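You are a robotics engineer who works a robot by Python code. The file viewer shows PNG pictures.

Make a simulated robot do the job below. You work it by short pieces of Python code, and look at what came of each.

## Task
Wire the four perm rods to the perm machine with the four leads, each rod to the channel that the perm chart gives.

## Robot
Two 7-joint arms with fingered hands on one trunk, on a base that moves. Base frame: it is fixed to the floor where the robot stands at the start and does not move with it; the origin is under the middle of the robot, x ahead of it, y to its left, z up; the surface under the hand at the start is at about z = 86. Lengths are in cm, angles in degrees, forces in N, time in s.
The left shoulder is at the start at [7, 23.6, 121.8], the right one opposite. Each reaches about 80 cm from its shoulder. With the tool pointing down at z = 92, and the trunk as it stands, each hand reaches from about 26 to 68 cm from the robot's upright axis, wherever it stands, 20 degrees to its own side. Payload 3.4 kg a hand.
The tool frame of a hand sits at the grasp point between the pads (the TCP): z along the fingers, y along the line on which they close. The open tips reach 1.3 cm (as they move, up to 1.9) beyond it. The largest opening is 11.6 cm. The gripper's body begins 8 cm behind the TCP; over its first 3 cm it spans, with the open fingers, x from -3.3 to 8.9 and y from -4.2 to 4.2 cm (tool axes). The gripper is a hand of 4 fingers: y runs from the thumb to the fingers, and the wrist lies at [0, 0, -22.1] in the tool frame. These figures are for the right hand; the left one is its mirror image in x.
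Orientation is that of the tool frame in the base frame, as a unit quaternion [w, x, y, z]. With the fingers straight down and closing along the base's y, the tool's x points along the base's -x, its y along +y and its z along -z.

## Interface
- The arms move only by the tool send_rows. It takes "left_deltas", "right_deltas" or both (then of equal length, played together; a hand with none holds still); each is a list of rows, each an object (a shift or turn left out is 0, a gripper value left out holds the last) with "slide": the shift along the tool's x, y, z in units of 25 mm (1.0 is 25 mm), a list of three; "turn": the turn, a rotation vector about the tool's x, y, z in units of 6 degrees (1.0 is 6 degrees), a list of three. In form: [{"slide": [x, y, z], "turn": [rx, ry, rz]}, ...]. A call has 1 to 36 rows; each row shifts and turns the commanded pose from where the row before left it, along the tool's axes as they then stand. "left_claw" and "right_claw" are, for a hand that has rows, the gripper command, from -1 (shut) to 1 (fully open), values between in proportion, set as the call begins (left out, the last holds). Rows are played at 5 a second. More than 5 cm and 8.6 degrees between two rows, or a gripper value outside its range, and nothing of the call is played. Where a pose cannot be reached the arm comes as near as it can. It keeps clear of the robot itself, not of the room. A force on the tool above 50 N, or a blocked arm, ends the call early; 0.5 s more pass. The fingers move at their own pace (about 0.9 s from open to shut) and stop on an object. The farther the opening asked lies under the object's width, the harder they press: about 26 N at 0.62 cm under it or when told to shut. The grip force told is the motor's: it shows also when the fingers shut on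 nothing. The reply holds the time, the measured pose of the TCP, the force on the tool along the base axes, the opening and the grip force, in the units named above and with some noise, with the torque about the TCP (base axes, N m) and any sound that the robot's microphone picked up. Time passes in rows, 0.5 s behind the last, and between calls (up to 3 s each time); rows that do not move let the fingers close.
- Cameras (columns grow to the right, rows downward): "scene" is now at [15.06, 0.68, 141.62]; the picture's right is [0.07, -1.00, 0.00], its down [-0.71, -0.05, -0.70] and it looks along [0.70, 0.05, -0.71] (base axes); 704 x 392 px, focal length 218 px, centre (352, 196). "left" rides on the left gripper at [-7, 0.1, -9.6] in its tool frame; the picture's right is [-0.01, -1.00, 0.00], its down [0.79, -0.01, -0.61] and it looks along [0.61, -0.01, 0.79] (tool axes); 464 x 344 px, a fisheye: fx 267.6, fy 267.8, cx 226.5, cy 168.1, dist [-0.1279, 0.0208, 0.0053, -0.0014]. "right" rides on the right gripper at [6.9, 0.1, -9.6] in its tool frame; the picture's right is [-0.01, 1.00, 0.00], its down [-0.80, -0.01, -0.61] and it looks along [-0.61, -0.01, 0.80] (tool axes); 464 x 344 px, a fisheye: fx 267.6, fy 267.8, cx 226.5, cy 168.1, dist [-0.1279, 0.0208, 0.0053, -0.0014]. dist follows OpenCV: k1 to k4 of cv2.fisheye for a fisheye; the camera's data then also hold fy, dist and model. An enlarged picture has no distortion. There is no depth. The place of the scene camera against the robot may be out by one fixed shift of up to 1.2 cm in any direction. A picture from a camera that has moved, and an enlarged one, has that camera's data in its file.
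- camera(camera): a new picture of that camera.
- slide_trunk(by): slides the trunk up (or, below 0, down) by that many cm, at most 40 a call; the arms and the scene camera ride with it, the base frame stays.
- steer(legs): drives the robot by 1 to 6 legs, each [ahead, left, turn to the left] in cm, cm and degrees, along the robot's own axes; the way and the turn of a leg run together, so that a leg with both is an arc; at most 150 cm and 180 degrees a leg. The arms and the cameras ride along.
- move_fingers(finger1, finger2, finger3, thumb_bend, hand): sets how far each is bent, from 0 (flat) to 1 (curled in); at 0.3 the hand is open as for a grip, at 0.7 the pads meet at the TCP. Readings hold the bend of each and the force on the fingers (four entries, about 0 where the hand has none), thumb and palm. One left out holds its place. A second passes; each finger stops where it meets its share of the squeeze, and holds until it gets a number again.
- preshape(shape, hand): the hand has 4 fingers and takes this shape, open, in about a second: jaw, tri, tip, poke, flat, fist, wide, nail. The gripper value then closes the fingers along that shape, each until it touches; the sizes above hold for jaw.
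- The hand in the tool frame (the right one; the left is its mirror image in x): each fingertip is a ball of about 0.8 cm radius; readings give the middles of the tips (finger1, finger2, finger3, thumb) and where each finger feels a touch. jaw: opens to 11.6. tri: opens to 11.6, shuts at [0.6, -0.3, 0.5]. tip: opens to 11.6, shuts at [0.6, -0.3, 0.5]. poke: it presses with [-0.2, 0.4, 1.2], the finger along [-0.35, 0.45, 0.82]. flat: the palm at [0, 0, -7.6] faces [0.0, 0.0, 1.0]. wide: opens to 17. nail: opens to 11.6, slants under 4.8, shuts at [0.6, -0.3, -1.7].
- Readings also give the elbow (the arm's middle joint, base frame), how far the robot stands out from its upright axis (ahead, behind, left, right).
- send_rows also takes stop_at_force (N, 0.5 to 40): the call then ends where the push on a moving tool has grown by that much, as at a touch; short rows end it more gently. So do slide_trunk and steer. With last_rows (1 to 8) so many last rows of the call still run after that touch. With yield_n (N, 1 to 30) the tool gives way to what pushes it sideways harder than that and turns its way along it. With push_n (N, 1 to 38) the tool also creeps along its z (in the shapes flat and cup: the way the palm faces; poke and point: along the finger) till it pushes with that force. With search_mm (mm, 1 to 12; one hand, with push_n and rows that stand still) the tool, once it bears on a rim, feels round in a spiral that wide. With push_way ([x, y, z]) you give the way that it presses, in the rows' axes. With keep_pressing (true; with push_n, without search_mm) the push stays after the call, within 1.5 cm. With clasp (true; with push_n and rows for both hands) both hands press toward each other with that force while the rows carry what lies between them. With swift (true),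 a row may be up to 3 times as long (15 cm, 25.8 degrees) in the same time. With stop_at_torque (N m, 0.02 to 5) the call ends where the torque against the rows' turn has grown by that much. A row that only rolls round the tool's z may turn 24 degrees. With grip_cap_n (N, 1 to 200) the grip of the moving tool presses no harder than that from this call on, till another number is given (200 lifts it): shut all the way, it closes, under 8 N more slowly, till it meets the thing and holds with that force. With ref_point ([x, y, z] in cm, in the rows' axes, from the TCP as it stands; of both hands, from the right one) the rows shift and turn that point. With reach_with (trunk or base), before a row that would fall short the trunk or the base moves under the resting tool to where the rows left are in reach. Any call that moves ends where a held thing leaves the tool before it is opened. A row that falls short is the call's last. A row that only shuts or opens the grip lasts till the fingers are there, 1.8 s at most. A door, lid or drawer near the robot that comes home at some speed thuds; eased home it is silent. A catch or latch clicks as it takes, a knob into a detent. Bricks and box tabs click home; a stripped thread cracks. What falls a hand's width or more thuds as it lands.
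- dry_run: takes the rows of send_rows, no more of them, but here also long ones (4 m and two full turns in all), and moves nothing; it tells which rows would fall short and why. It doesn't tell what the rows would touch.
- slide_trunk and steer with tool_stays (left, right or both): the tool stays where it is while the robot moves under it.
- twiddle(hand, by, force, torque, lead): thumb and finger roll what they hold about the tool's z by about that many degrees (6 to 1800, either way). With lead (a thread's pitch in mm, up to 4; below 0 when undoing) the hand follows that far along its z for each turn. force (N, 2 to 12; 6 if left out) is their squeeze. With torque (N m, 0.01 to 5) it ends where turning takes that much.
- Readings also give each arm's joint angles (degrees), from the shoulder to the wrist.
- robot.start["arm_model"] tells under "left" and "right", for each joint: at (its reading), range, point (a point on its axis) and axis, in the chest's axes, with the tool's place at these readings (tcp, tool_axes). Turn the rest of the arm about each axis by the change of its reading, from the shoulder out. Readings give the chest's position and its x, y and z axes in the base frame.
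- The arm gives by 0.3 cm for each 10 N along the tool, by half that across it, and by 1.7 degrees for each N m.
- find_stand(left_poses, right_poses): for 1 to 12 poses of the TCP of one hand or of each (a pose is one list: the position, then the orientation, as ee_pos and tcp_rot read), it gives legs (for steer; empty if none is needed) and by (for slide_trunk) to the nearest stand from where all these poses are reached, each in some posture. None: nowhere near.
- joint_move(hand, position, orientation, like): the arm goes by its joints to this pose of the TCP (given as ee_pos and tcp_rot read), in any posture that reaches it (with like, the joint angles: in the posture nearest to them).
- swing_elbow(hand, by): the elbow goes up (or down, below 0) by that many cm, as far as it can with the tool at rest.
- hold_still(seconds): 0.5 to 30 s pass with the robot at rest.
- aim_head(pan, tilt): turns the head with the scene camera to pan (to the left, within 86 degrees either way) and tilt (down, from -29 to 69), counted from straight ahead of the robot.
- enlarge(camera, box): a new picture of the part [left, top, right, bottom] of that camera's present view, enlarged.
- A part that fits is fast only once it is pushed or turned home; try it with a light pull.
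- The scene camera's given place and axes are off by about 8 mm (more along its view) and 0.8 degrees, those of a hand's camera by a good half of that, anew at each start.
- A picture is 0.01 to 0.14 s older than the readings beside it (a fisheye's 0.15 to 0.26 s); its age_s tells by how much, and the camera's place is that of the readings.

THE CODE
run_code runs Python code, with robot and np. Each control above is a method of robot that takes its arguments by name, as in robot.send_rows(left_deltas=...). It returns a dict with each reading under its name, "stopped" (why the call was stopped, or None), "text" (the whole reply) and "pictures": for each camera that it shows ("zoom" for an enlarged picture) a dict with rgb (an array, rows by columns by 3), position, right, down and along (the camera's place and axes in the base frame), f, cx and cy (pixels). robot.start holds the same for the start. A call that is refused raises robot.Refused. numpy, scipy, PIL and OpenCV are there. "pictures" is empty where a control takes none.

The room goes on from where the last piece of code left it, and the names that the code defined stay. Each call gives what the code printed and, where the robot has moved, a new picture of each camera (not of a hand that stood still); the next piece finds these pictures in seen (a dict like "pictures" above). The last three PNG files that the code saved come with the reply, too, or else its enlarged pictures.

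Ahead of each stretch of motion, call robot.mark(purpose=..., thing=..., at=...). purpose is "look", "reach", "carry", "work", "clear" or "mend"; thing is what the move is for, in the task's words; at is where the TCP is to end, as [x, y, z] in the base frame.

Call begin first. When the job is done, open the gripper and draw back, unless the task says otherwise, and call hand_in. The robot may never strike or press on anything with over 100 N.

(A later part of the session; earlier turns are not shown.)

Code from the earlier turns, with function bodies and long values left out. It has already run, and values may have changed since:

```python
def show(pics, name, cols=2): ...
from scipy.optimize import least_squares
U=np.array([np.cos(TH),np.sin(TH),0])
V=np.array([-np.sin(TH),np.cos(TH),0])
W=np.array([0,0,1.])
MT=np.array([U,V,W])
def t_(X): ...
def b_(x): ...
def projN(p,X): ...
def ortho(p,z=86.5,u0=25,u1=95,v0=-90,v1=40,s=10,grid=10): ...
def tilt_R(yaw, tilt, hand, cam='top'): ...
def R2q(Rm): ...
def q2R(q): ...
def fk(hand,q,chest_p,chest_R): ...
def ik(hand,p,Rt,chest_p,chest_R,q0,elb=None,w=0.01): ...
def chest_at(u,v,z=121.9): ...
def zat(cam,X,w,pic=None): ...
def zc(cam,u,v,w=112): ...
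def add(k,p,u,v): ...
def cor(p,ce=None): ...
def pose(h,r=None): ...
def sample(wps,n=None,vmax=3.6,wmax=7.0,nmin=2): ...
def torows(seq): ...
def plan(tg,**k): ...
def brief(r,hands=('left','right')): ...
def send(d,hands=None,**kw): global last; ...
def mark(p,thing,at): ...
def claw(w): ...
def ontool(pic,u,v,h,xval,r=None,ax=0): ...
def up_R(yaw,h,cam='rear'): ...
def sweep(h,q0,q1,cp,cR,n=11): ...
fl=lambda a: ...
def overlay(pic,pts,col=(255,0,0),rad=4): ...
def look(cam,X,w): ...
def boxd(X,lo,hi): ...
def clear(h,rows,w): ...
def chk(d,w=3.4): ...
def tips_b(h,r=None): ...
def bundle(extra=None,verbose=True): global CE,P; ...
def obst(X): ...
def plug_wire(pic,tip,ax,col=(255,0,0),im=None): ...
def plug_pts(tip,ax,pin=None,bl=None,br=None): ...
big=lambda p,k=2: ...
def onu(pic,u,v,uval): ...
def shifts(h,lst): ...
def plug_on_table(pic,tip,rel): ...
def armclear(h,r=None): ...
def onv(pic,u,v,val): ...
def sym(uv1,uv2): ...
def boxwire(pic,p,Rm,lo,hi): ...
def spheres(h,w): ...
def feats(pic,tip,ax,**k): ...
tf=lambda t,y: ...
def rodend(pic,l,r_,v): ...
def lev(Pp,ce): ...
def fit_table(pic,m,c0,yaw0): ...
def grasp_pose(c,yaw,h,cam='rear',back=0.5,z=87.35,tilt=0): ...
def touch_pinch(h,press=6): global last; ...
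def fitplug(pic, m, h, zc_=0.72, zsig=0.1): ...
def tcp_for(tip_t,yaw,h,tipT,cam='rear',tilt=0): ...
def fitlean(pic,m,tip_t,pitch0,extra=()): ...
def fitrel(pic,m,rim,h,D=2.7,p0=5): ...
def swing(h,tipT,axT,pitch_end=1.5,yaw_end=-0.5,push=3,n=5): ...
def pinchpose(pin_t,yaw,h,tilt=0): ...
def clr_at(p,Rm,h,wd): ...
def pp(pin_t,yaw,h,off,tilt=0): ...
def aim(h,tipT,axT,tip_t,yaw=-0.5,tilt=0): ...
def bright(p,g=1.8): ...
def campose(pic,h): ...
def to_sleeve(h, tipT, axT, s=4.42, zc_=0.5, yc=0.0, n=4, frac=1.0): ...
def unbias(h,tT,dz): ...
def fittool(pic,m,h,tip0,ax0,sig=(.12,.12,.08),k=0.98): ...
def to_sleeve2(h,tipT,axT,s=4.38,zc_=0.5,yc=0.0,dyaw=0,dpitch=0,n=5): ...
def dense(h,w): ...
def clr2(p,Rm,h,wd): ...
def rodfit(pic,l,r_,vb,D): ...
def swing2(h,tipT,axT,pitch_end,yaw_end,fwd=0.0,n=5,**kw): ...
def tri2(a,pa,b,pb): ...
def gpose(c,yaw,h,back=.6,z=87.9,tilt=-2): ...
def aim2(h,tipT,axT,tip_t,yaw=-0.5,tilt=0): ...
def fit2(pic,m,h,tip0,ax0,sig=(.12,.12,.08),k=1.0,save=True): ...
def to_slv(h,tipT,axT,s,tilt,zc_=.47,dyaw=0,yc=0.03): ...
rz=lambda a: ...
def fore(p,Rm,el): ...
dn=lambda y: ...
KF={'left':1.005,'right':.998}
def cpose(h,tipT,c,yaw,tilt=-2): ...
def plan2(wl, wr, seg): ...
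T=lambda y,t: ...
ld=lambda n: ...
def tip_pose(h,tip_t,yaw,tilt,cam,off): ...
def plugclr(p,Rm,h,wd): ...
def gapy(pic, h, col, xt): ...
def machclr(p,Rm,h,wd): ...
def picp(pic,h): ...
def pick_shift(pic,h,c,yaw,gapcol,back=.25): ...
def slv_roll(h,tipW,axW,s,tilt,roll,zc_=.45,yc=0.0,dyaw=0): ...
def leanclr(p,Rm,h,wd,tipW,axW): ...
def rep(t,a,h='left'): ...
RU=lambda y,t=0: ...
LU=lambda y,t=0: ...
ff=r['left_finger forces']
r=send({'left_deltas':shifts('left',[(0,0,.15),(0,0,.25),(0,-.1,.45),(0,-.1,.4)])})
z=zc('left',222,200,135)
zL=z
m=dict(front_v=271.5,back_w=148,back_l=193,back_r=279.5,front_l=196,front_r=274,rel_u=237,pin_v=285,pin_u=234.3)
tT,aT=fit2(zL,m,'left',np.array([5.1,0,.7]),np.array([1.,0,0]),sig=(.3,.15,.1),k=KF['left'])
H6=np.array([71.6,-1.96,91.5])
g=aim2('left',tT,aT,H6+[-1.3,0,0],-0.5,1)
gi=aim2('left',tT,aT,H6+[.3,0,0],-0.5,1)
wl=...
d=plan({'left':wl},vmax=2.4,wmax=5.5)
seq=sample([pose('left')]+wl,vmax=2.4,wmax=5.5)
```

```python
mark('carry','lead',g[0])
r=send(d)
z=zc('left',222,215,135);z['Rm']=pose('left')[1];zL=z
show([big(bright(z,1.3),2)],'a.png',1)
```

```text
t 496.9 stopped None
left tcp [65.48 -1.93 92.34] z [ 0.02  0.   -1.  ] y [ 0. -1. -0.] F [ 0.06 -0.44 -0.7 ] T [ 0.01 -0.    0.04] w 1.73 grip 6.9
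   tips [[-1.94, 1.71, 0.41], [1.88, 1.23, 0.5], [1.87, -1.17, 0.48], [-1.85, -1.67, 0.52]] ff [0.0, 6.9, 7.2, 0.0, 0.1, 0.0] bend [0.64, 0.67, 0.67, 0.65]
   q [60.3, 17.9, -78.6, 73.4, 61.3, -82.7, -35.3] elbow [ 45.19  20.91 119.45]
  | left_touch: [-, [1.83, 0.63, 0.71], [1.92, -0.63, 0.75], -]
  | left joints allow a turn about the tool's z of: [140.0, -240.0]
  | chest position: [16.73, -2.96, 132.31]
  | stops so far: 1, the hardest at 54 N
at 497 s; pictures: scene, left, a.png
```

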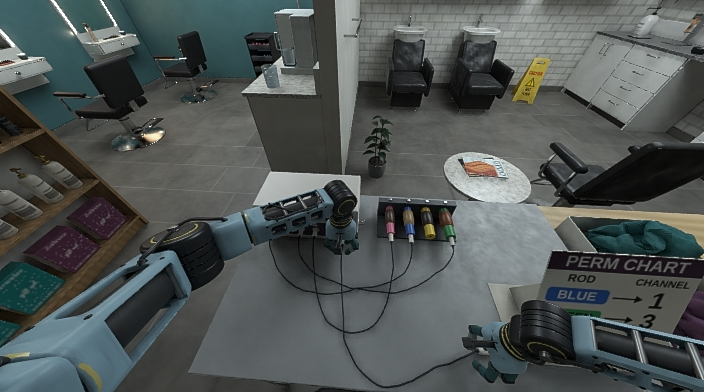

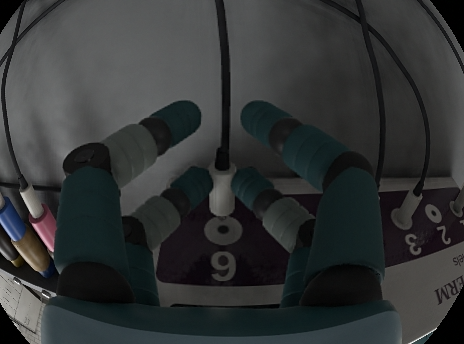

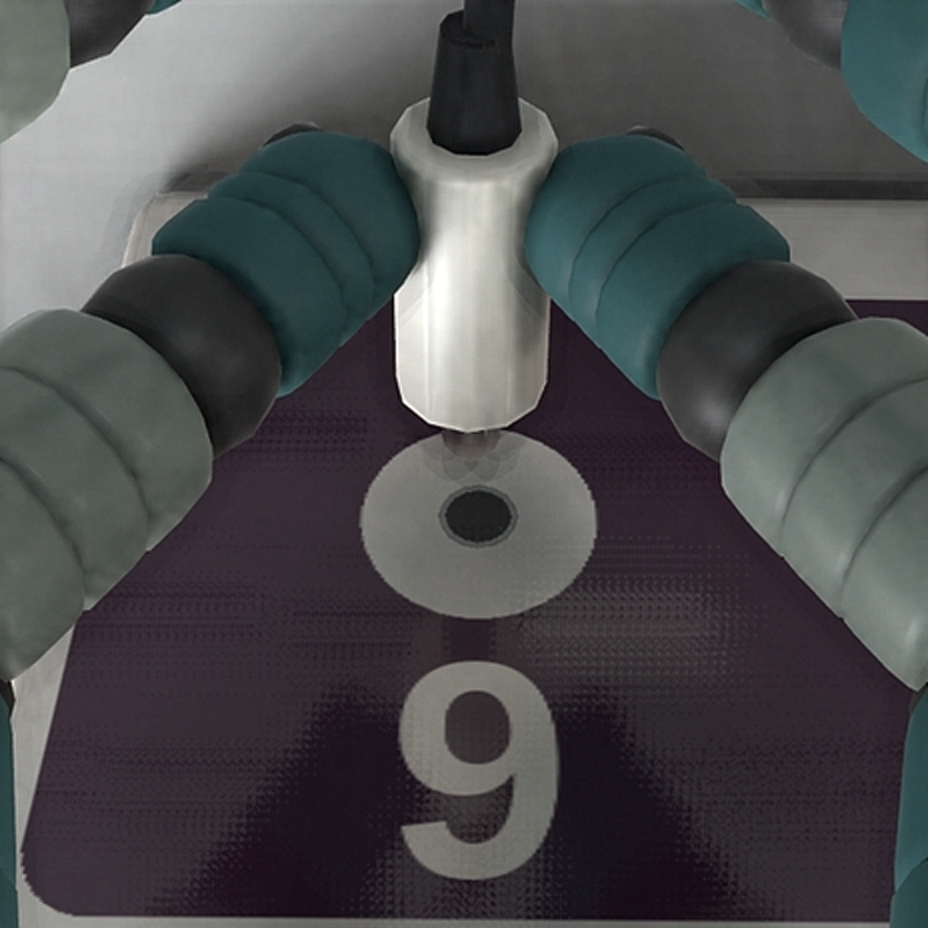

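```python
m=dict(front_v=216.5,back_w=93,back_l=195,back_r=279,front_l=199,front_r=274,rel_u=236.5,pin_u=235.5)
t1,a1=fit2(zL,m,'left',tT,aT,sig=(.2,.15,.15),k=KF['left'],save=False);rep(t1,a1)
pc=picp(zL,'left');print(t_(pc),'tip',t_(pc+zL['Rm']@t1))
t2,a2=fit2(zL,m,'left',tT,aT,sig=(.2,.15,.15),k=1.015,save=False);rep(t2,a2);print('tip',t_(pc+zL['Rm']@t2))
f=rodfit(zL,180,298.7,309.5,2.4)
for u in (f[0],f[0]+.2): print(onu(zL,239.2,258,u))
```

```text
tipT [ 4.85 -0.01  0.82] axT [ 1.    0.   -0.03] pitch 2.7 yaw -0.1 sleeveT [ 0.5  -0.02  0.93] res [ 0.  -0.  -0.3 -0.  -0.3 -0.2  0.3  0.5  0.1  0.   0.2]
   axis at pinch [ 1.9  -0.01  0.89] s 2.95
[65.5  -1.93 92.39] tip [70.36 -1.92 91.68]
tipT [ 4.91 -0.01  0.88] axT [ 1.    0.   -0.02] pitch 2.4 yaw -0.1 sleeveT [ 0.56 -0.02  0.97] res [ 0.1 -0.1 -0.5  0.2 -0.4 -0.1  0.3  0.5  0.4  0.   0.6]
   axis at pinch [ 1.9  -0.02  0.94] s 3.01
tip [70.42 -1.92 91.62]
face [71.45 -1.85 91.68]
[71.45 -1.86 91.66]
[71.65 -1.86 91.51]
at 497 s; pictures: none, as the robot has not moved
```

```python
tT,aT=t1,a1
r=send({'left_deltas':shifts('left',[(0.2,0.04,-0.02),(0.33,0.04,-0.02),(0.2,0,0)])})
z=zc('left',222,215,135);z['Rm']=pose('left')[1];zL=z
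show([big(bright(z,1.3),2)],'a.png',1)
```

```text
t 497.8 stopped None
left tcp [66.14 -1.79 92.43] z [ 0.02  0.   -1.  ] y [ 0. -1. -0.] F [ 0.27 -0.73 -0.7 ] T [ 0.    0.   -0.01] w 1.73 grip 7.0
   tips [[-1.94, 1.71, 0.41], [1.88, 1.23, 0.5], [1.87, -1.17, 0.48], [-1.85, -1.67, 0.52]] ff [0.0, 6.9, 7.1, 0.0, 0.0, 0.0] bend [0.64, 0.67, 0.67, 0.65]
   q [60.6, 16.8, -78.4, 70.9, 61.6, -82.3, -36.8] elbow [ 45.47  20.65 119.43]
  | left_touch: [-, [1.92, 0.68, 0.73], [1.9, -0.7, 0.62], -]
  | left joints allow a turn about the tool's z of: [140.0, -240.0]
  | chest position: [16.74, -2.95, 132.31]
  | stops so far: 1, the hardest at 54 N
at 498 s; pictures: scene, left, a.png
```

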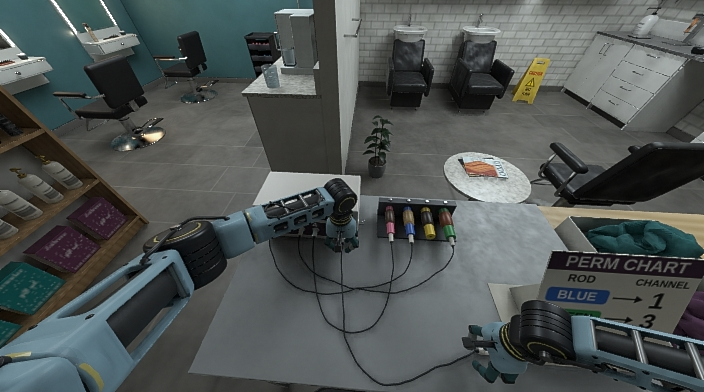

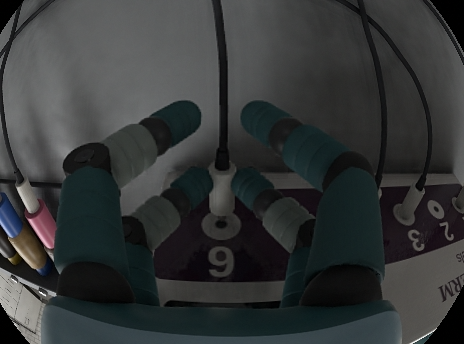

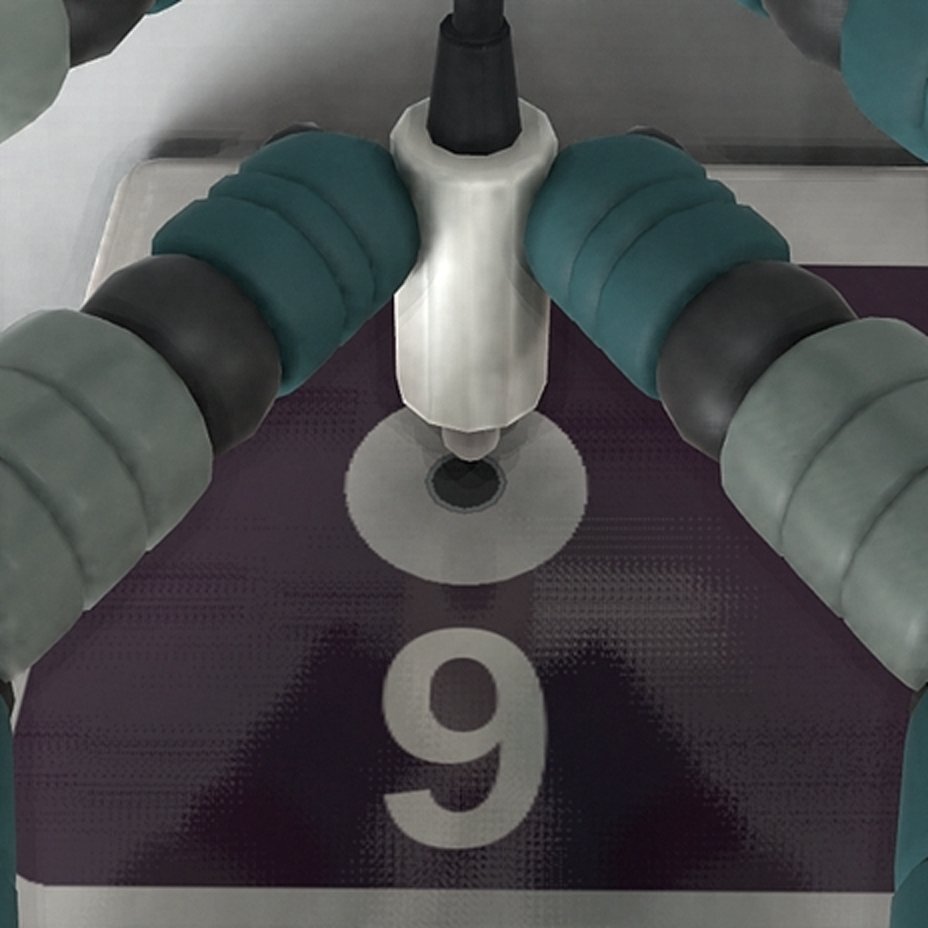

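```python
pc=picp(zL,'left');tip=t_(pc+zL['Rm']@tT);print('tip',tip)
f=rodfit(zL,172.3,294,292.3,2.4);e=f-tip;print('err',e)
dv=float(np.clip(e[1],-.1,.1));dz=float(np.clip(e[2],-.1,.1))
mark('work','lead',pose('left')[0]+.7*U)
rows=shifts('left',[(0.12,dv,dz),(0.12,0,0),(.08,0,0)]+[(0.055,0,0)]*14)
r=send({'left_deltas':rows},stop_at_force=1.8)
z=zc('left',222,215,135);z['Rm']=pose('left')[1];zL=z
show([big(bright(z,1.3),2)],'a.png',1)
```

```text
tip [71.08 -1.96 91.63]
face [71.6  -2.   91.68]
err [ 0.51 -0.04  0.05]
t 501.1 stopped stopped in row 15 (left hand): the held thing left the tool; the commanded pose is now the measured one
left tcp [66.92 -1.77 92.47] z [ 0.02  0.   -1.  ] y [ 0. -1. -0.] F [-0.34  0.54 -0.3 ] T [ 0.03 -0.    0.02] w 1.73 grip 0.1
   tips [[-1.94, 1.71, 0.41], [1.93, 0.6, 0.32], [1.81, -0.57, 0.27], [-1.85, -1.67, 0.52]] ff [0.0, 0.0, 0.1, 0.1, 0.1, 0.0] bend [0.64, 0.71, 0.71, 0.65]
   q [61.1, 15.7, -78.1, 68.3, 61.9, -82.1, -38.3] elbow [ 45.86  20.49 120.03]
  | left joints allow a turn about the tool's z of: [130.0, -240.0]
  | chest position: [16.73, -2.96, 132.31]
  | stops so far: 1, the hardest at 54 N
  | stopped in row 15 (left hand): the held thing left the tool; the commanded pose is now the measured one
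at 501 s; pictures: scene, left, a.png
```

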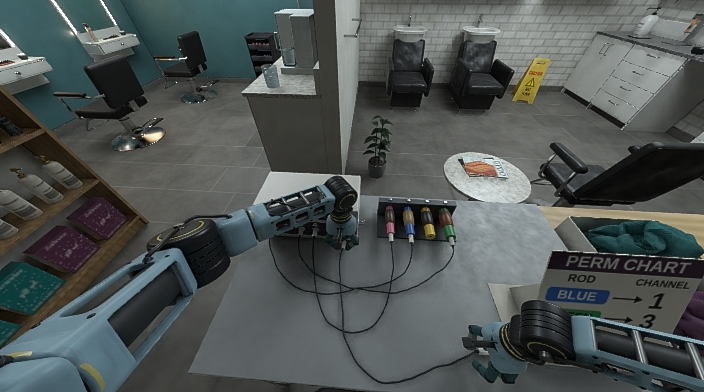

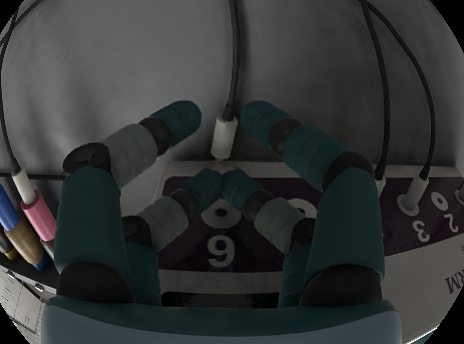

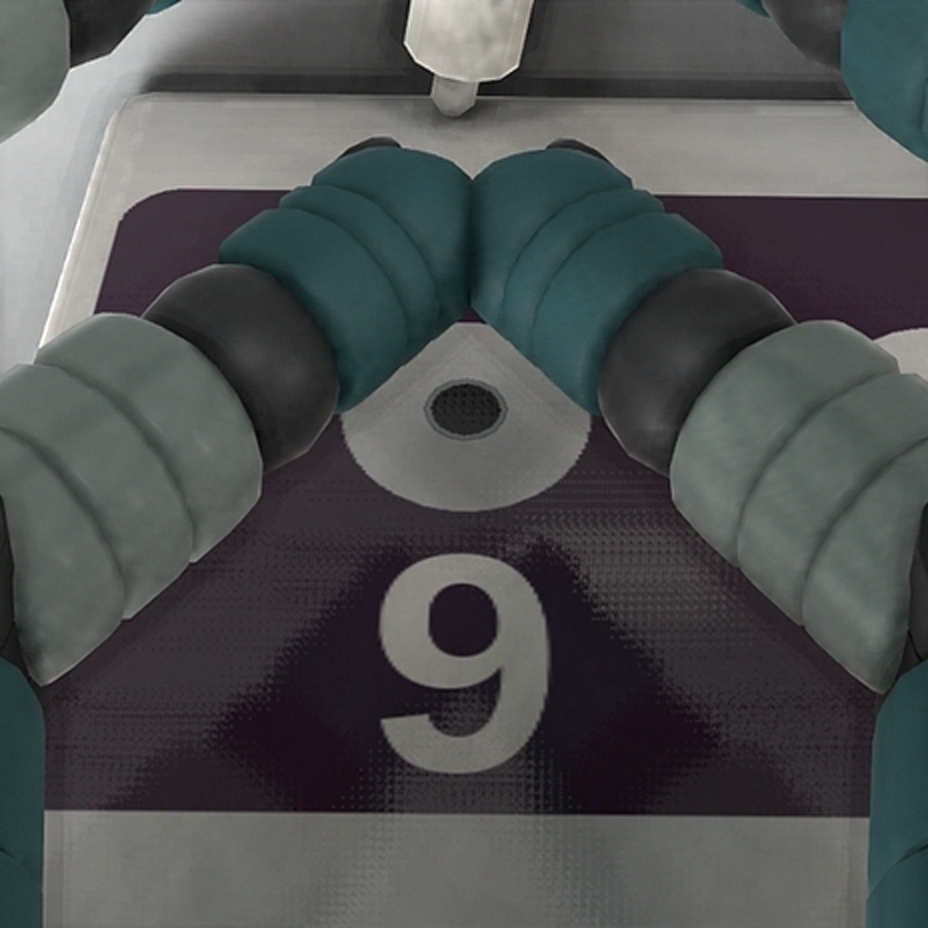

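```python
z=zc('left',225,135,120);z['Rm']=pose('left')[1];zL=z
show([big(bright(z,1.3),2)],'a.png',1)
```

```text
at 501 s; pictures: a.png
```

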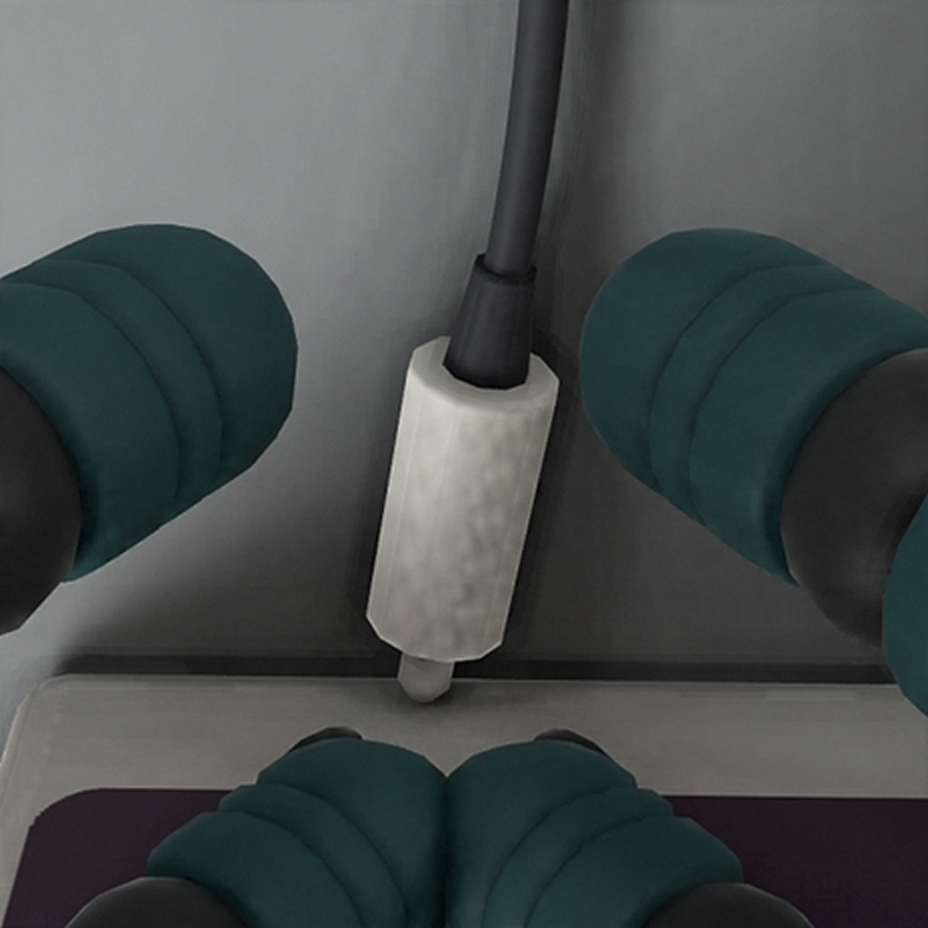

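```python
m=dict(front_v=331,back_w=209,back_l=205,back_r=280,front_l=183,front_r=252,rel_u=253.5,pin_v=351.5,pin_u=212)
cL,yL=fit_table(zL,m,(69.2,-1.7),-9)
def allclr(p,Rm,h,w):
    C,rad,nm=spheres(h,w);X=(p+C@Rm.T)@MT.T;v=obst(X)['machine']-rad;o={}
    for n_,x in zip(nm,v): o[n_]=min(o.get(n_,99),round(float(x),2))
    return {k:x for k,x in o.items() if x<3}
for bk in (.5,.7):
  for tl in (-1,0,1,2):
    g=gpose(cL,yL+2,'left',back=bk,z=87.4,tilt=tl);print(bk,tl,t_(g[0]),allclr(*g,'left',1.7),plugclr(*g,'left',1.7)['ch4'])
print('now',allclr(*pose('left'),'left',1.7))
```

```text
centre [69.45 -1.84] yaw -9.5 [ 3.2 -1.4 -0.5  1.2 -0.2  0.6 -0.5 -1.5 -0.7]
0.5 -1 [67.08 -1.53 87.4 ] {'tip': 1.58, 'mid': 1.27, 'knuckle': 0.77, 'root': 0.64, 'body': 0.67, 'neck': 0.61} 2.35
0.5 0 [67.07 -1.53 87.4 ] {'tip': 1.58, 'mid': 1.3, 'knuckle': 0.84, 'root': 0.77, 'body': 0.85, 'neck': 0.88} 2.37
0.5 1 [67.06 -1.53 87.4 ] {'tip': 1.58, 'mid': 1.34, 'knuckle': 0.9, 'root': 0.9, 'body': 1.03, 'neck': 1.14} 2.37
0.5 2 [67.06 -1.52 87.4 ] {'tip': 1.58, 'mid': 1.37, 'knuckle': 0.97, 'root': 1.03, 'body': 1.21, 'neck': 1.41} 2.35
0.7 -1 [66.88 -1.5  87.4 ] {'tip': 1.78, 'mid': 1.47, 'knuckle': 0.97, 'root': 0.84, 'body': 0.87, 'neck': 0.81} 2.37
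0.7 0 [66.87 -1.5  87.4 ] {'tip': 1.78, 'mid': 1.5, 'knuckle': 1.04, 'root': 0.97, 'body': 1.05, 'neck': 1.08} 2.36
0.7 1 [66.87 -1.5  87.4 ] {'tip': 1.78, 'mid': 1.53, 'knuckle': 1.1, 'root': 1.1, 'body': 1.23, 'neck': 1.34} 2.34
0.7 2 [66.86 -1.5  87.4 ] {'tip': 1.78, 'mid': 1.57, 'knuckle': 1.16, 'root': 1.23, 'body': 1.41, 'neck': 1.61} 2.33
now {'tip': 1.92, 'mid': 1.86, 'knuckle': 1.75, 'root': 1.57, 'body': 1.51}
at 501 s; pictures: none, as the robot has not moved
```

```python
p,Rm=pose('left');sx,sy=pick_shift(zL,'left',cL,yL,222,back=.62)
R2=tilt_R(yL+3,-.7,'left','under');pc=picp(zL,'left')
y_=np.radians(yL);pin=p-pc+b_(cL-.62*np.array([np.cos(y_),np.sin(y_),0]));p2=pin-R2@np.array([1.9,0,.5]);p2[2]=87.9;print(t_(p2),allclr(p2-.5*W,R2,'left',1.8))
d=plan({'left':[(p2+2.0*W-.15*U,R2),(p2,R2)]},vmax=.55,wmax=3);chk(d,1.8)
mark('mend','lead',p2-.45*W)
r=send(d,left_claw=claw(1.8),stop_at_force=5)
z=zc('left',222,200,135);z['Rm']=pose('left')[1];zL=z
show([big(bright(z,1.2),2)],'a.png',1)
```

```text
pinch point in tool [ 1.62 -0.17  5.73] gap y 0.01 -> shift x -0.28 y -0.18
[66.78 -1.37 87.9 ] {'tip': 1.9, 'mid': 1.62, 'knuckle': 1.18, 'root': 1.04, 'body': 1.06, 'neck': 0.99}
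left 12 rows; clearance {'machine': (1.0, 'neck', 10), 'rods': (8.7, 'knuckle', 0), 'table': (0.6, 'tip', 11)}
every row is in reach
t 503.9 stopped None
left tcp [66.79 -1.49 87.83] z [-0.01  0.   -1.  ] y [-0.11 -0.99 -0.  ] F [ 0.54  0.02 -0.2 ] T [ 0.01 -0.    0.02] w 1.78 grip 0.2
   tips [[-1.94, 1.71, 0.41], [1.92, 1.74, 0.36], [1.93, -1.64, 0.45], [-1.92, -1.71, 0.56]] ff [0.0, 0.1, 0.0, 0.0, 0.0, 0.1] bend [0.64, 0.64, 0.64, 0.64]
   q [58.3, 11.9, -79.5, 58.4, 62.0, -77.4, -49.3] elbow [ 45.01  18.33 118.25]
  | left joints allow a turn about the tool's z of: [120.0, -250.0]
  | chest position: [16.74, -2.96, 132.31]
  | stops so far: 1, the hardest at 54 N
at 504 s; pictures: scene, left, a.png
```

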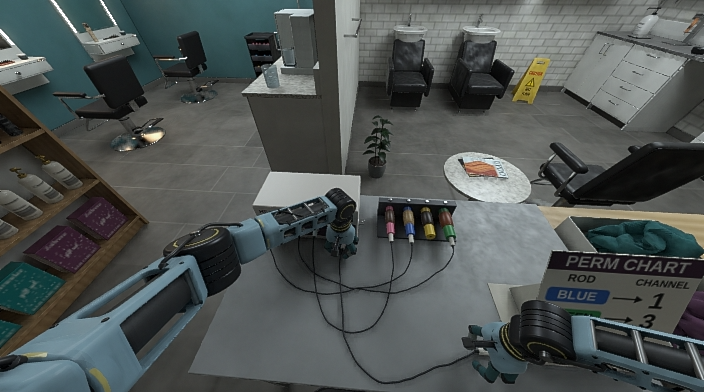

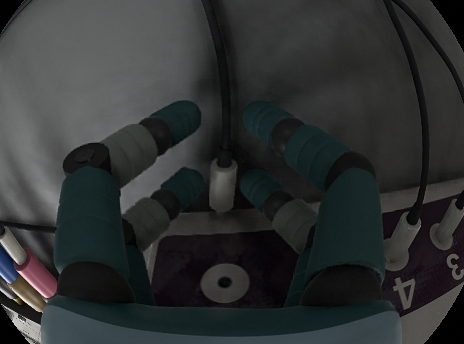

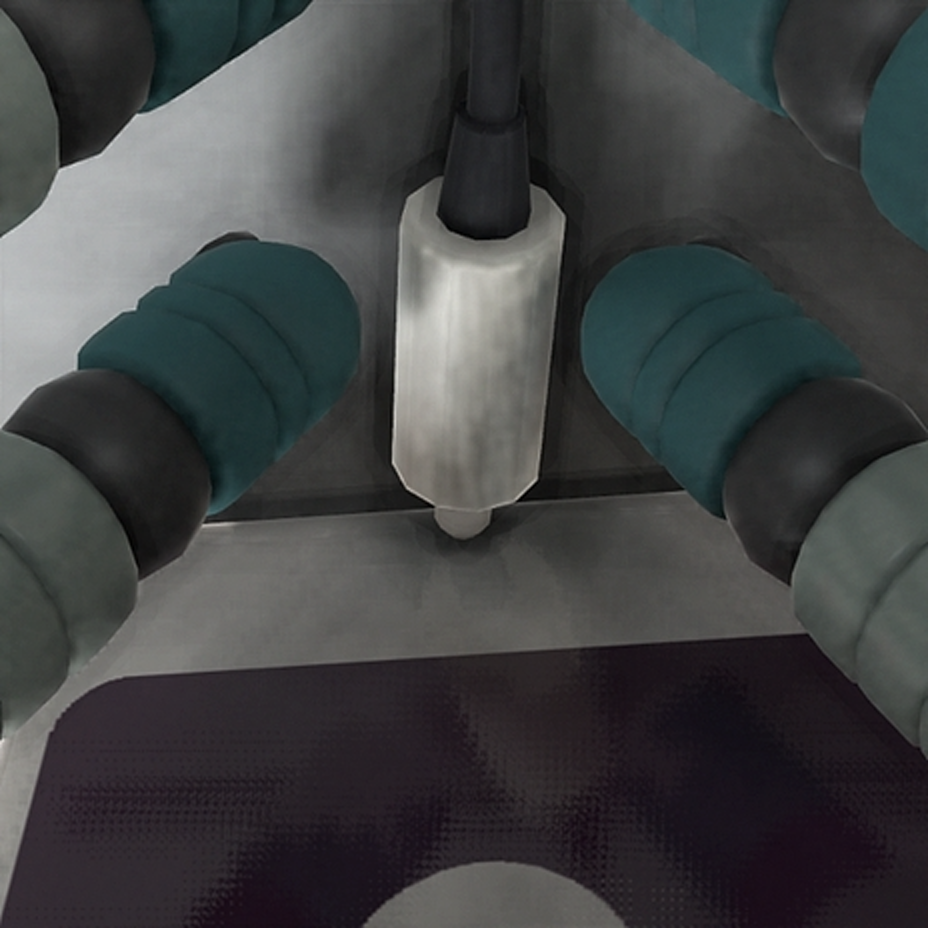

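```python
rows=[{'slide':[0,-0.07/2.5,0]}]+shifts('left',[(0,0,-.11)]*8)
r=send({'left_deltas':rows},left_claw=claw(1.6),stop_at_force=3.5)
r=send({'left_deltas':[{},{},{}]},push_n=5.5)
z1=zc('left',222,200,135)
ff=r['left_finger forces']
if min(ff[1:3])>0.8:
    r=robot.move_fingers(hand='left',finger2=.725,finger3=.725);last=r;brief(r,['left'])
z=zc('left',222,200,135);z['Rm']=pose('left')[1];zL=z
show([big(bright(z1,1.2),2),big(bright(z,1.2),2)],'a.png',2)
```

```text
t 506.2 stopped stopped in row 9 (left hand): the force on the tool changed by as much as was asked; the commanded pose now lies on the row's line, as far along as the tool got
left tcp [66.96 -1.32 87.43] z [-0.01  0.01 -1.  ] y [-0.11 -0.99 -0.  ] F [1.08 0.68 2.7 ] T [ 0.   -0.11  0.  ] w 1.55 grip 0.0
   tips [[-1.94, 1.71, 0.41], [1.91, 1.53, 0.48], [1.88, -1.65, 0.47], [-1.87, -1.64, 0.48]] ff [0.0, 1.0, 2.1, 0.0, 0.0, 0.0] bend [0.64, 0.65, 0.65, 0.65]
   q [58.0, 11.6, -79.5, 57.5, 61.7, -76.7, -49.8] elbow [ 44.98  18.16 118.24]
  | left_touch: [-, [2.3, 1.77, 1.38], [2.17, -1.71, 1.41], -]
  | left joints allow a turn about the tool's z of: [120.0, -250.0]
  | chest position: [16.69, -2.98, 132.31]
  | stops so far: 1, the hardest at 54 N
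  | stopped in row 9 (left hand): the force on the tool changed by as much as was asked; the commanded pose now lies on the row's line, as far along as the tool got
t 507.2 stopped None
left tcp [66.97 -1.32 87.39] z [-0.01  0.01 -1.  ] y [-0.11 -0.99 -0.  ] F [-0.46  0.8   3.7 ] T [-0.01 -0.03  0.01] w 1.65 grip 0.2
   tips [[-1.94, 1.71, 0.41], [1.92, 1.6, 0.42], [1.87, -1.59, 0.32], [-1.87, -1.64, 0.48]] ff [0.0, 2.0, 1.5, 0.1, 1.1, 0.0] bend [0.64, 0.65, 0.65, 0.65]
   q [57.9, 11.4, -79.5, 57.1, 61.7, -76.6, -49.9] elbow [ 44.98  18.16 118.24]
  | left_mean force: [-0.83, 0.26, 3.26]
  | left_touch: [-, [2.21, 1.72, 1.32], [2.32, -1.73, 1.37], [-1.48, -1.63, 1.38]]
  | right_mean force: [-0.15, 0.13, 0.0]
  | left joints allow a turn about the tool's z of: [120.0, -250.0]
  | chest position: [16.6, -2.92, 132.21]
  | stops so far: 1, the hardest at 54 N
t 508.3 stopped None
left tcp [66.78 -1.46 87.42] z [-0.01  0.   -1.  ] y [-0.11 -0.99 -0.  ] F [-0.73  0.04  7.  ] T [-0.06 -0.12 -0.01] w 1.74 grip 6.0
   tips [[-1.94, 1.71, 0.41], [1.92, 1.43, 0.49], [1.89, -1.17, 0.48], [-1.87, -1.64, 0.48]] ff [0.0, 7.3, 5.2, 0.1, 0.1, 0.0] bend [0.64, 0.66, 0.67, 0.65]
   q [58.0, 11.5, -79.5, 57.4, 61.7, -76.6, -49.8] elbow [ 44.98  18.16 118.24]
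  | left_mean force: [-0.89, 0.38, 5.31]
  | left_touch: [-, [1.93, 1.09, 1.02], [1.92, -0.76, 0.86], -]
  | right_mean force: [-0.04, 0.12, 0.15]
  | chest position: [16.56, -2.94, 132.21]
  | stops so far: 1, the hardest at 54 N
at 508 s; pictures: scene, left, a.png
```

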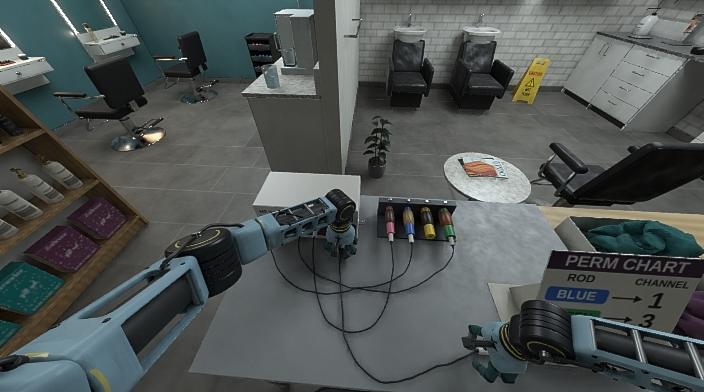

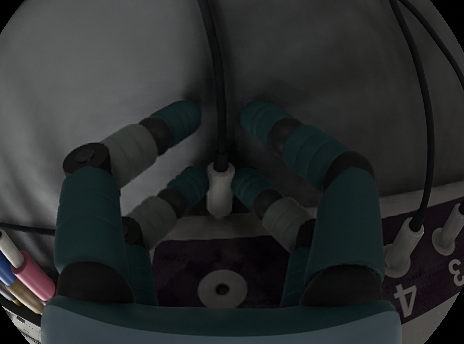

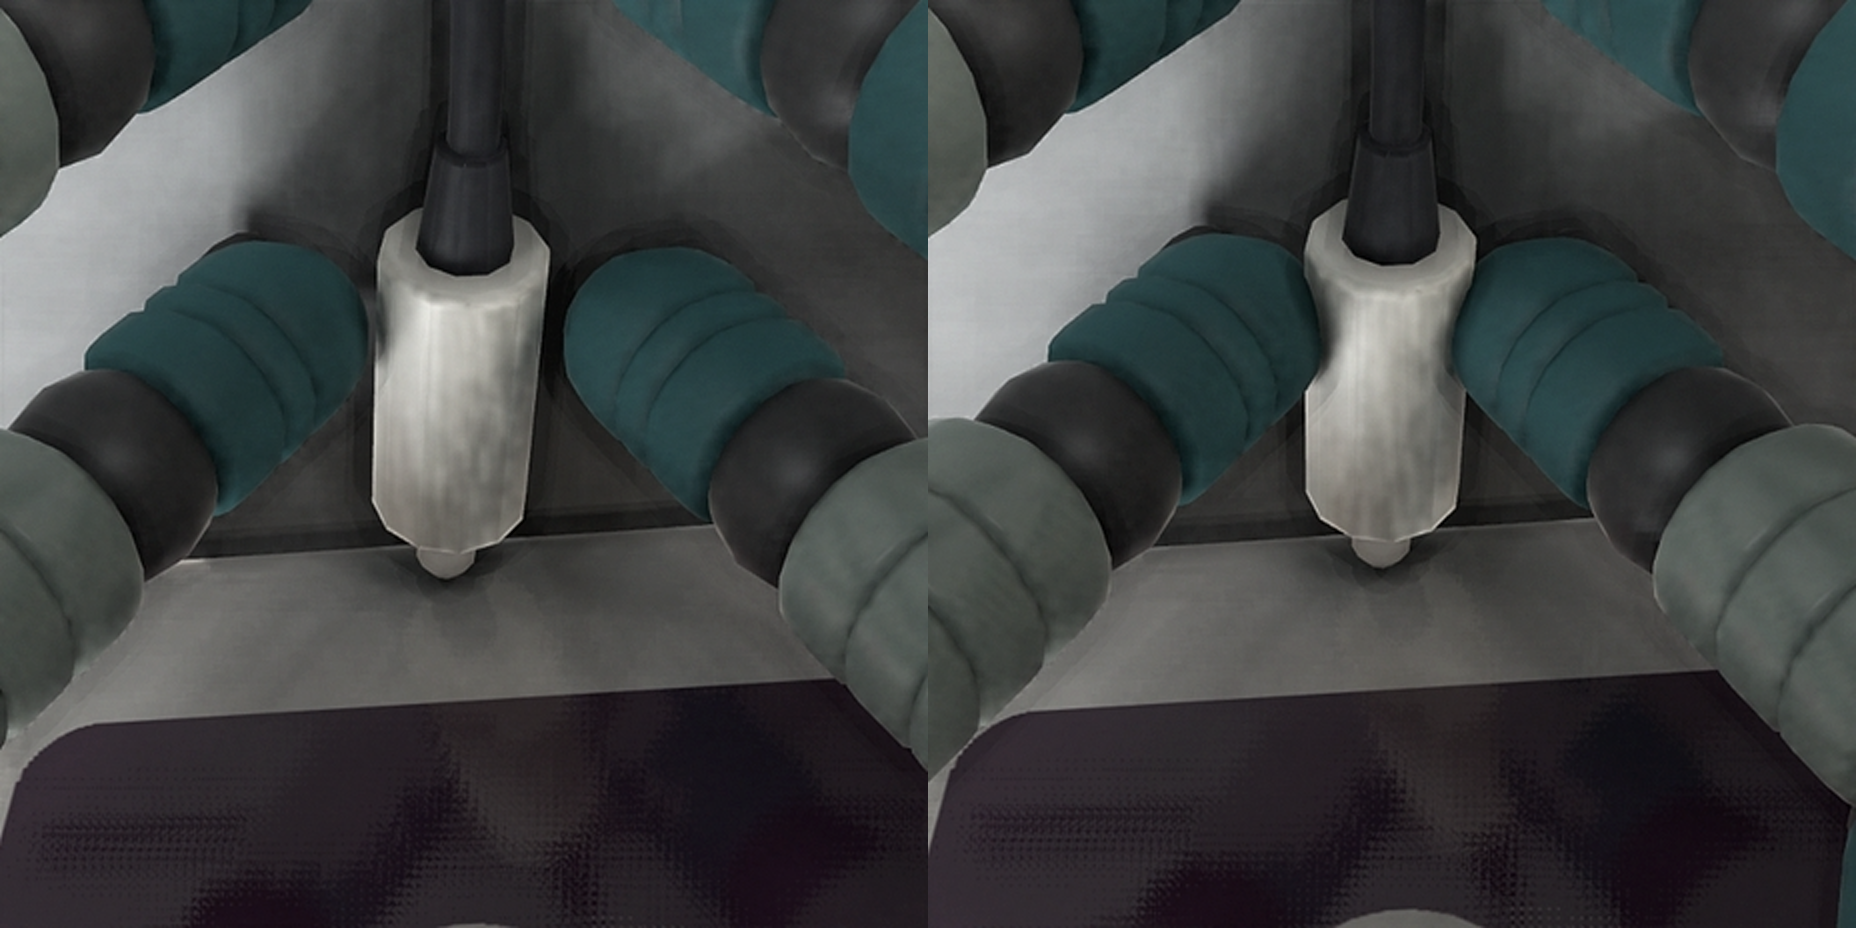

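```python
r=send({'left_deltas':shifts('left',[(0,0,.2)])})
r=robot.move_fingers(hand='left',finger2=.74,finger3=.74);last=r;brief(r,['left'])
mark('carry','lead',b_((65.5,-1.96,92.2)))
r=send({'left_deltas':shifts('left',[(-.05,0,.15),(-.2,0,.25),(-.35,0,.4),(-.3,0,.4)])})
z=zc('left',222,200,135);z['Rm']=pose('left')[1];zL=z
show([big(bright(z,1.2),2)],'a.png',1)
```

```text
t 509.1 stopped None
left tcp [66.91 -1.43 87.49] z [-0.  0. -1.] y [-0.11 -0.99 -0.  ] F [ 0.28 -0.1   4.2 ] T [-0.06 -0.09  0.02] w 1.74 grip 5.4
   tips [[-1.94, 1.71, 0.41], [1.86, 1.39, 0.56], [1.9, -1.23, 0.54], [-1.87, -1.64, 0.48]] ff [0.1, 6.8, 3.4, 0.1, 0.1, 0.0] bend [0.64, 0.65, 0.67, 0.65]
   q [57.9, 11.9, -79.4, 58.0, 61.5, -76.6, -49.6] elbow [ 45.22  18.44 118.1 ]
  | left_touch: [-, [2.03, 1.22, 1.17], [1.84, -0.64, 0.7], -]
  | left joints allow a turn about the tool's z of: [120.0, -250.0]
  | chest position: [16.59, -2.94, 132.21]
  | stops so far: 1, the hardest at 54 N
t 510.0 stopped None
left tcp [66.87 -1.47 87.44] z [-0.  0. -1.] y [-0.11 -0.99 -0.  ] F [ 0.32 -0.    2.8 ] T [-0.04 -0.05  0.  ] w 1.74 grip 8.1
   tips [[-1.94, 1.71, 0.41], [1.91, 1.19, 0.62], [1.91, -1.05, 0.49], [-1.87, -1.64, 0.48]] ff [0.0, 8.5, 7.6, 0.1, 0.0, 0.1] bend [0.64, 0.66, 0.67, 0.65]
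   q [57.9, 11.9, -79.5, 58.2, 61.5, -76.6, -49.4] elbow [ 45.22  18.44 118.1 ]
  | left_mean force: [0.61, 0.15, 3.57]
  | left_touch: [-, [1.89, 0.75, 0.83], [1.81, -0.51, 0.73], -]
  | right_mean force: [-0.03, -0.06, 0.17]
  | chest position: [16.7, -2.87, 132.24]
  | stops so far: 1, the hardest at 54 N
t 511.5 stopped None
left tcp [65.98 -1.5  88.54] z [-0.01  0.   -1.  ] y [-0.11 -0.99 -0.  ] F [-0.21  0.92  0.2 ] T [ 0.02 -0.01  0.02] w 1.74 grip 6.7
   tips [[-1.94, 1.71, 0.41], [1.91, 1.19, 0.62], [1.91, -1.05, 0.49], [-1.87, -1.64, 0.48]] ff [0.0, 6.3, 6.4, 0.1, 0.0, 0.1] bend [0.64, 0.66, 0.67, 0.65]
   q [57.9, 14.3, -79.3, 63.9, 61.3, -78.7, -46.6] elbow [ 45.02  19.64 118.43]
  | left_touch: [-, [1.93, 0.83, 0.71], [1.8, -0.66, 0.63], -]
  | left joints allow a turn about the tool's z of: [120.0, -250.0]
  | chest position: [16.72, -2.84, 132.24]
  | stops so far: 1, the hardest at 54 N
at 511 s; pictures: scene, left, a.png
```

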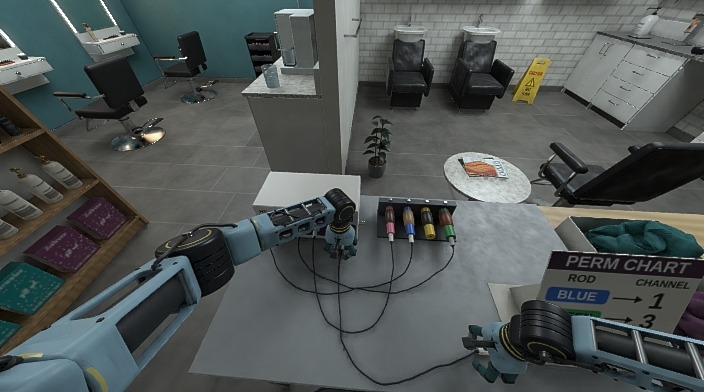

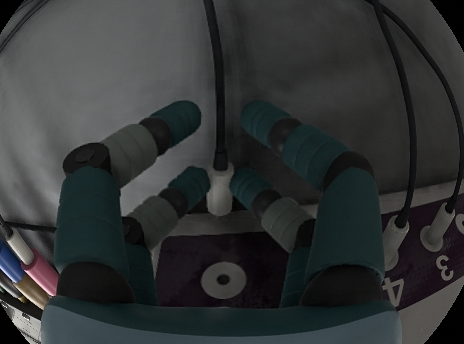

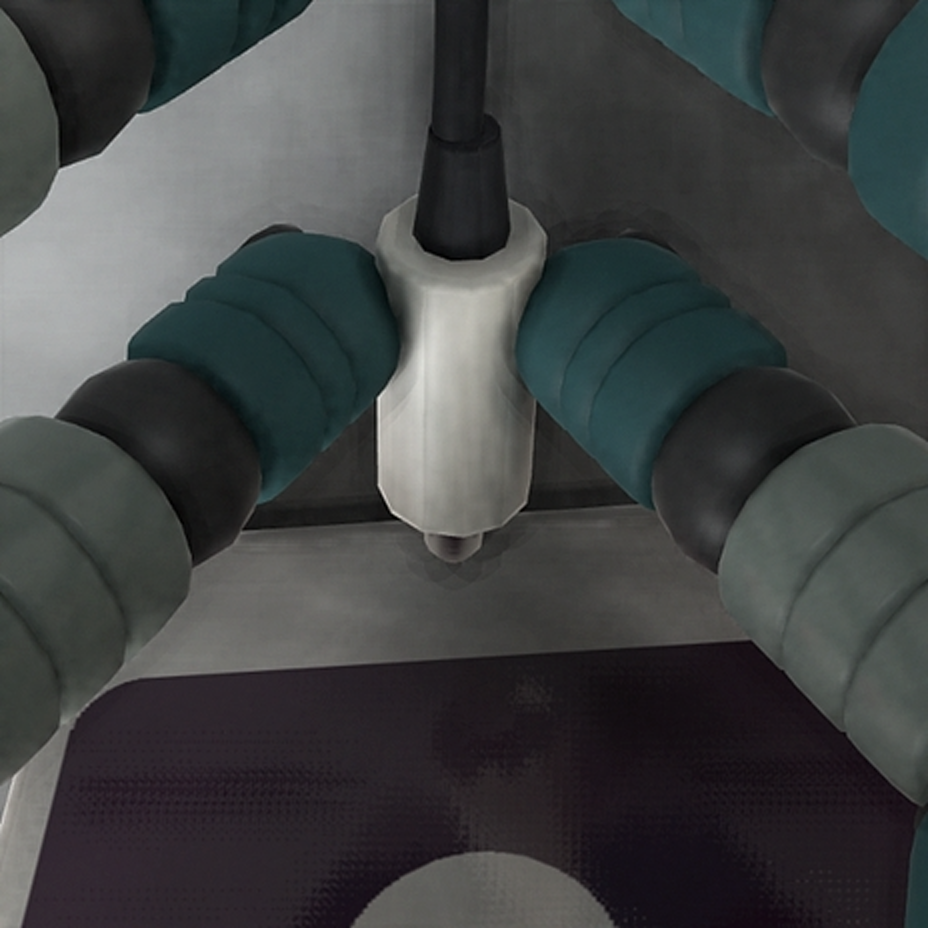

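```python
m=dict(front_v=268.5,back_w=145,back_l=188,back_r=274,front_l=189,front_r=265.5,rel_u=232.5,pin_u=227)
tT,aT=fit2(zL,m,'left',np.array([4.85,0.1,.8]),np.array([1.,0,0]),sig=(.3,.15,.1),k=KF['left'],save=False);rep(tT,aT)
H6=np.array([71.7,-1.9,91.47])
g=aim2('left',tT,aT,H6+[-0.95,0,0],-0.5,0.5)
print(t_(g[0]),allclr(g[0]+1.3*U,g[1],'left',1.7))
d=plan({'left':[(g[0]+b_((-.15,0.05,-1.2)),g[1]),g]},vmax=.7,wmax=3);chk(d,1.7)
r=send(d)
z=zc('left',222,215,135);z['Rm']=pose('left')[1];zL=z
show([big(bright(z,1.3),2)],'a.png',1)
```

```text
tipT [4.77 0.13 0.88] axT [1.   0.03 0.  ] pitch -0.5 yaw -7.9 sleeveT [0.42 0.02 0.87] res [ 0.2 -0.1 -0.3  0.4  0.   0.5 -0.2 -0.4 -0.3  0.2  0.8]
   axis at pinch [1.9  0.06 0.88] s 2.87
[65.98 -1.85 92.31] {'tip': 1.54, 'mid': 1.44, 'knuckle': 1.28, 'root': 1.07, 'body': 1.0, 'neck': 2.99}
left 8 rows; clearance {'machine': (1.9, 'root', 0), 'rods': (8.8, 'knuckle', 3), 'table': (1.4, 'tip', 0)}
every row is in reach
t 513.6 stopped None
left tcp [65.89 -1.84 92.37] z [ 0.01  0.   -1.  ] y [ 0.02 -1.   -0.  ] F [ 0.51 -0.07 -0.6 ] T [ 0.   -0.02  0.01] w 1.74 grip 6.7
   tips [[-1.94, 1.71, 0.41], [1.91, 1.19, 0.62], [1.91, -1.05, 0.49], [-1.87, -1.64, 0.48]] ff [0.1, 6.2, 6.4, 0.1, 0.1, 0.0] bend [0.64, 0.66, 0.67, 0.65]
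   q [59.7, 16.7, -76.9, 70.7, 61.1, -83.5, -36.6] elbow [ 45.18  20.54 119.45]
  | left_touch: [-, [1.93, 0.81, 0.65], [1.84, -0.59, 0.69], -]
  | left joints allow a turn about the tool's z of: [140.0, -240.0]
  | chest position: [16.7, -2.83, 132.24]
  | stops so far: 1, the hardest at 54 N
at 514 s; pictures: scene, left, a.png
```

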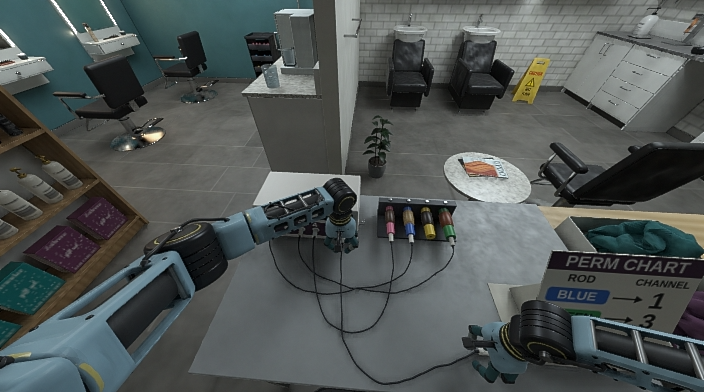

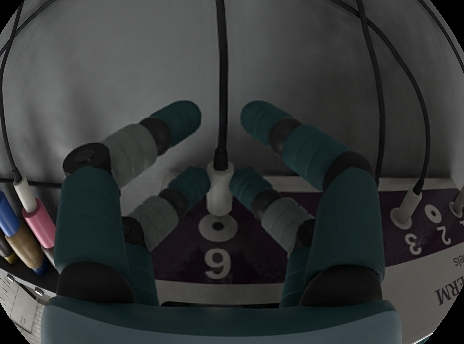

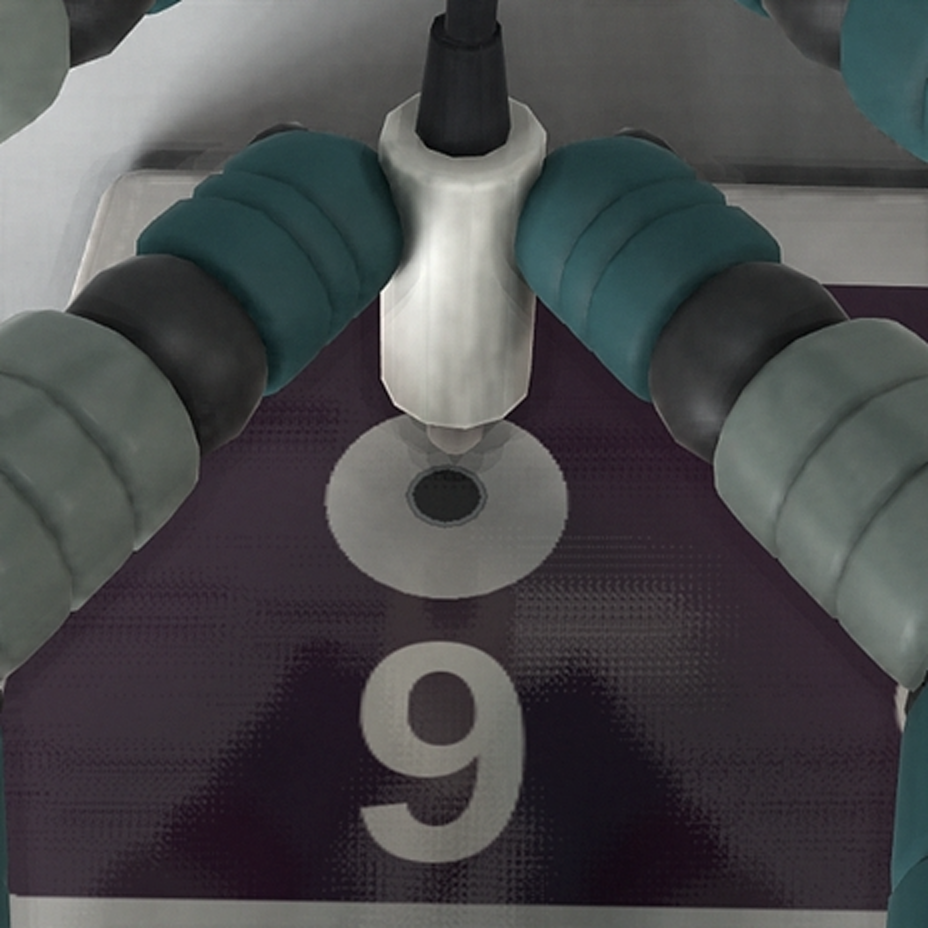

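```python
from scipy.ndimage import map_coordinates,gaussian_filter
def ringfit(pic,x0,D,ang=(-35,215),sign=-1):
    # fit the face centre from the ring's visible edge (picture's lower side = top of ring)
    q=cor(pic);g=gaussian_filter(pic['rgb'].astype(float)[...,1],.7);x=np.array(x0,float)
    t=np.radians(np.linspace(*ang,80))[:,None];ring=np.cos(t)*V+np.sin(t)*W
    for it in range(3):
        Q=projN(q,b_(x)+ring*D/2);Q2=projN(q,b_(x)+ring*(D/2+.05));n=Q2-Q;n/=np.linalg.norm(n,axis=1)[:,None]
        s=np.linspace(-6,6,49);P=Q[:,None]+n[:,None]*s[None,:,None]
        v=map_coordinates(g,[P[...,1]-.5,P[...,0]-.5],order=1);dv=sign*np.gradient(v,axis=1)
        k=dv.argmax(1);w=np.clip(dv-.5*dv.max(1)[:,None],0,None);off=(w*s).sum(1)/w.sum(1);E=Q+n*off[:,None]
        o=least_squares(lambda y:((projN(q,b_(y)+ring*D/2)-E)*n).sum(1),x,loss='soft_l1',f_scale=.4);x=o.x
    print('face',x.round(3),'rms %.2f'%np.sqrt(np.mean(o.fun**2)));return x
m=dict(front_v=214,back_w=93,back_l=189.3,back_r=273.5,front_l=190.5,front_r=265.8,rel_u=232.5,pin_u=227.5)
t1,a1=fit2(zL,m,'left',tT,aT,sig=(.2,.15,.15),k=KF['left'],save=False);rep(t1,a1)
pc=picp(zL,'left');tip=t_(pc+zL['Rm']@t1);print(t_(pc),'tip',tip)
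f=rodfit(zL,162.5,284.2,299.5,2.45);f2=ringfit(zL,f,2.45);print('err',f-tip,f2-tip)
tT,aT=t1,a1
```

```text
tipT [4.81 0.18 0.87] axT [ 1.    0.02 -0.  ] pitch 0.6 yaw -0.4 sleeveT [0.46 0.07 0.88] res [-0.  -0.  -0.2  0.2  0.2 -0.1 -0.  -0.1  0.2  0.3 -0.1]
   axis at pinch [1.9  0.11 0.87] s 2.91
[66.08 -1.84 92.36] tip [70.9  -1.93 91.52]
face [71.83 -2.01 91.49]
face [71.91 -2.   91.42] rms 0.20
err [ 0.93 -0.07 -0.04] [ 1.02 -0.07 -0.1 ]
at 514 s; pictures: none, as the robot has not moved
```

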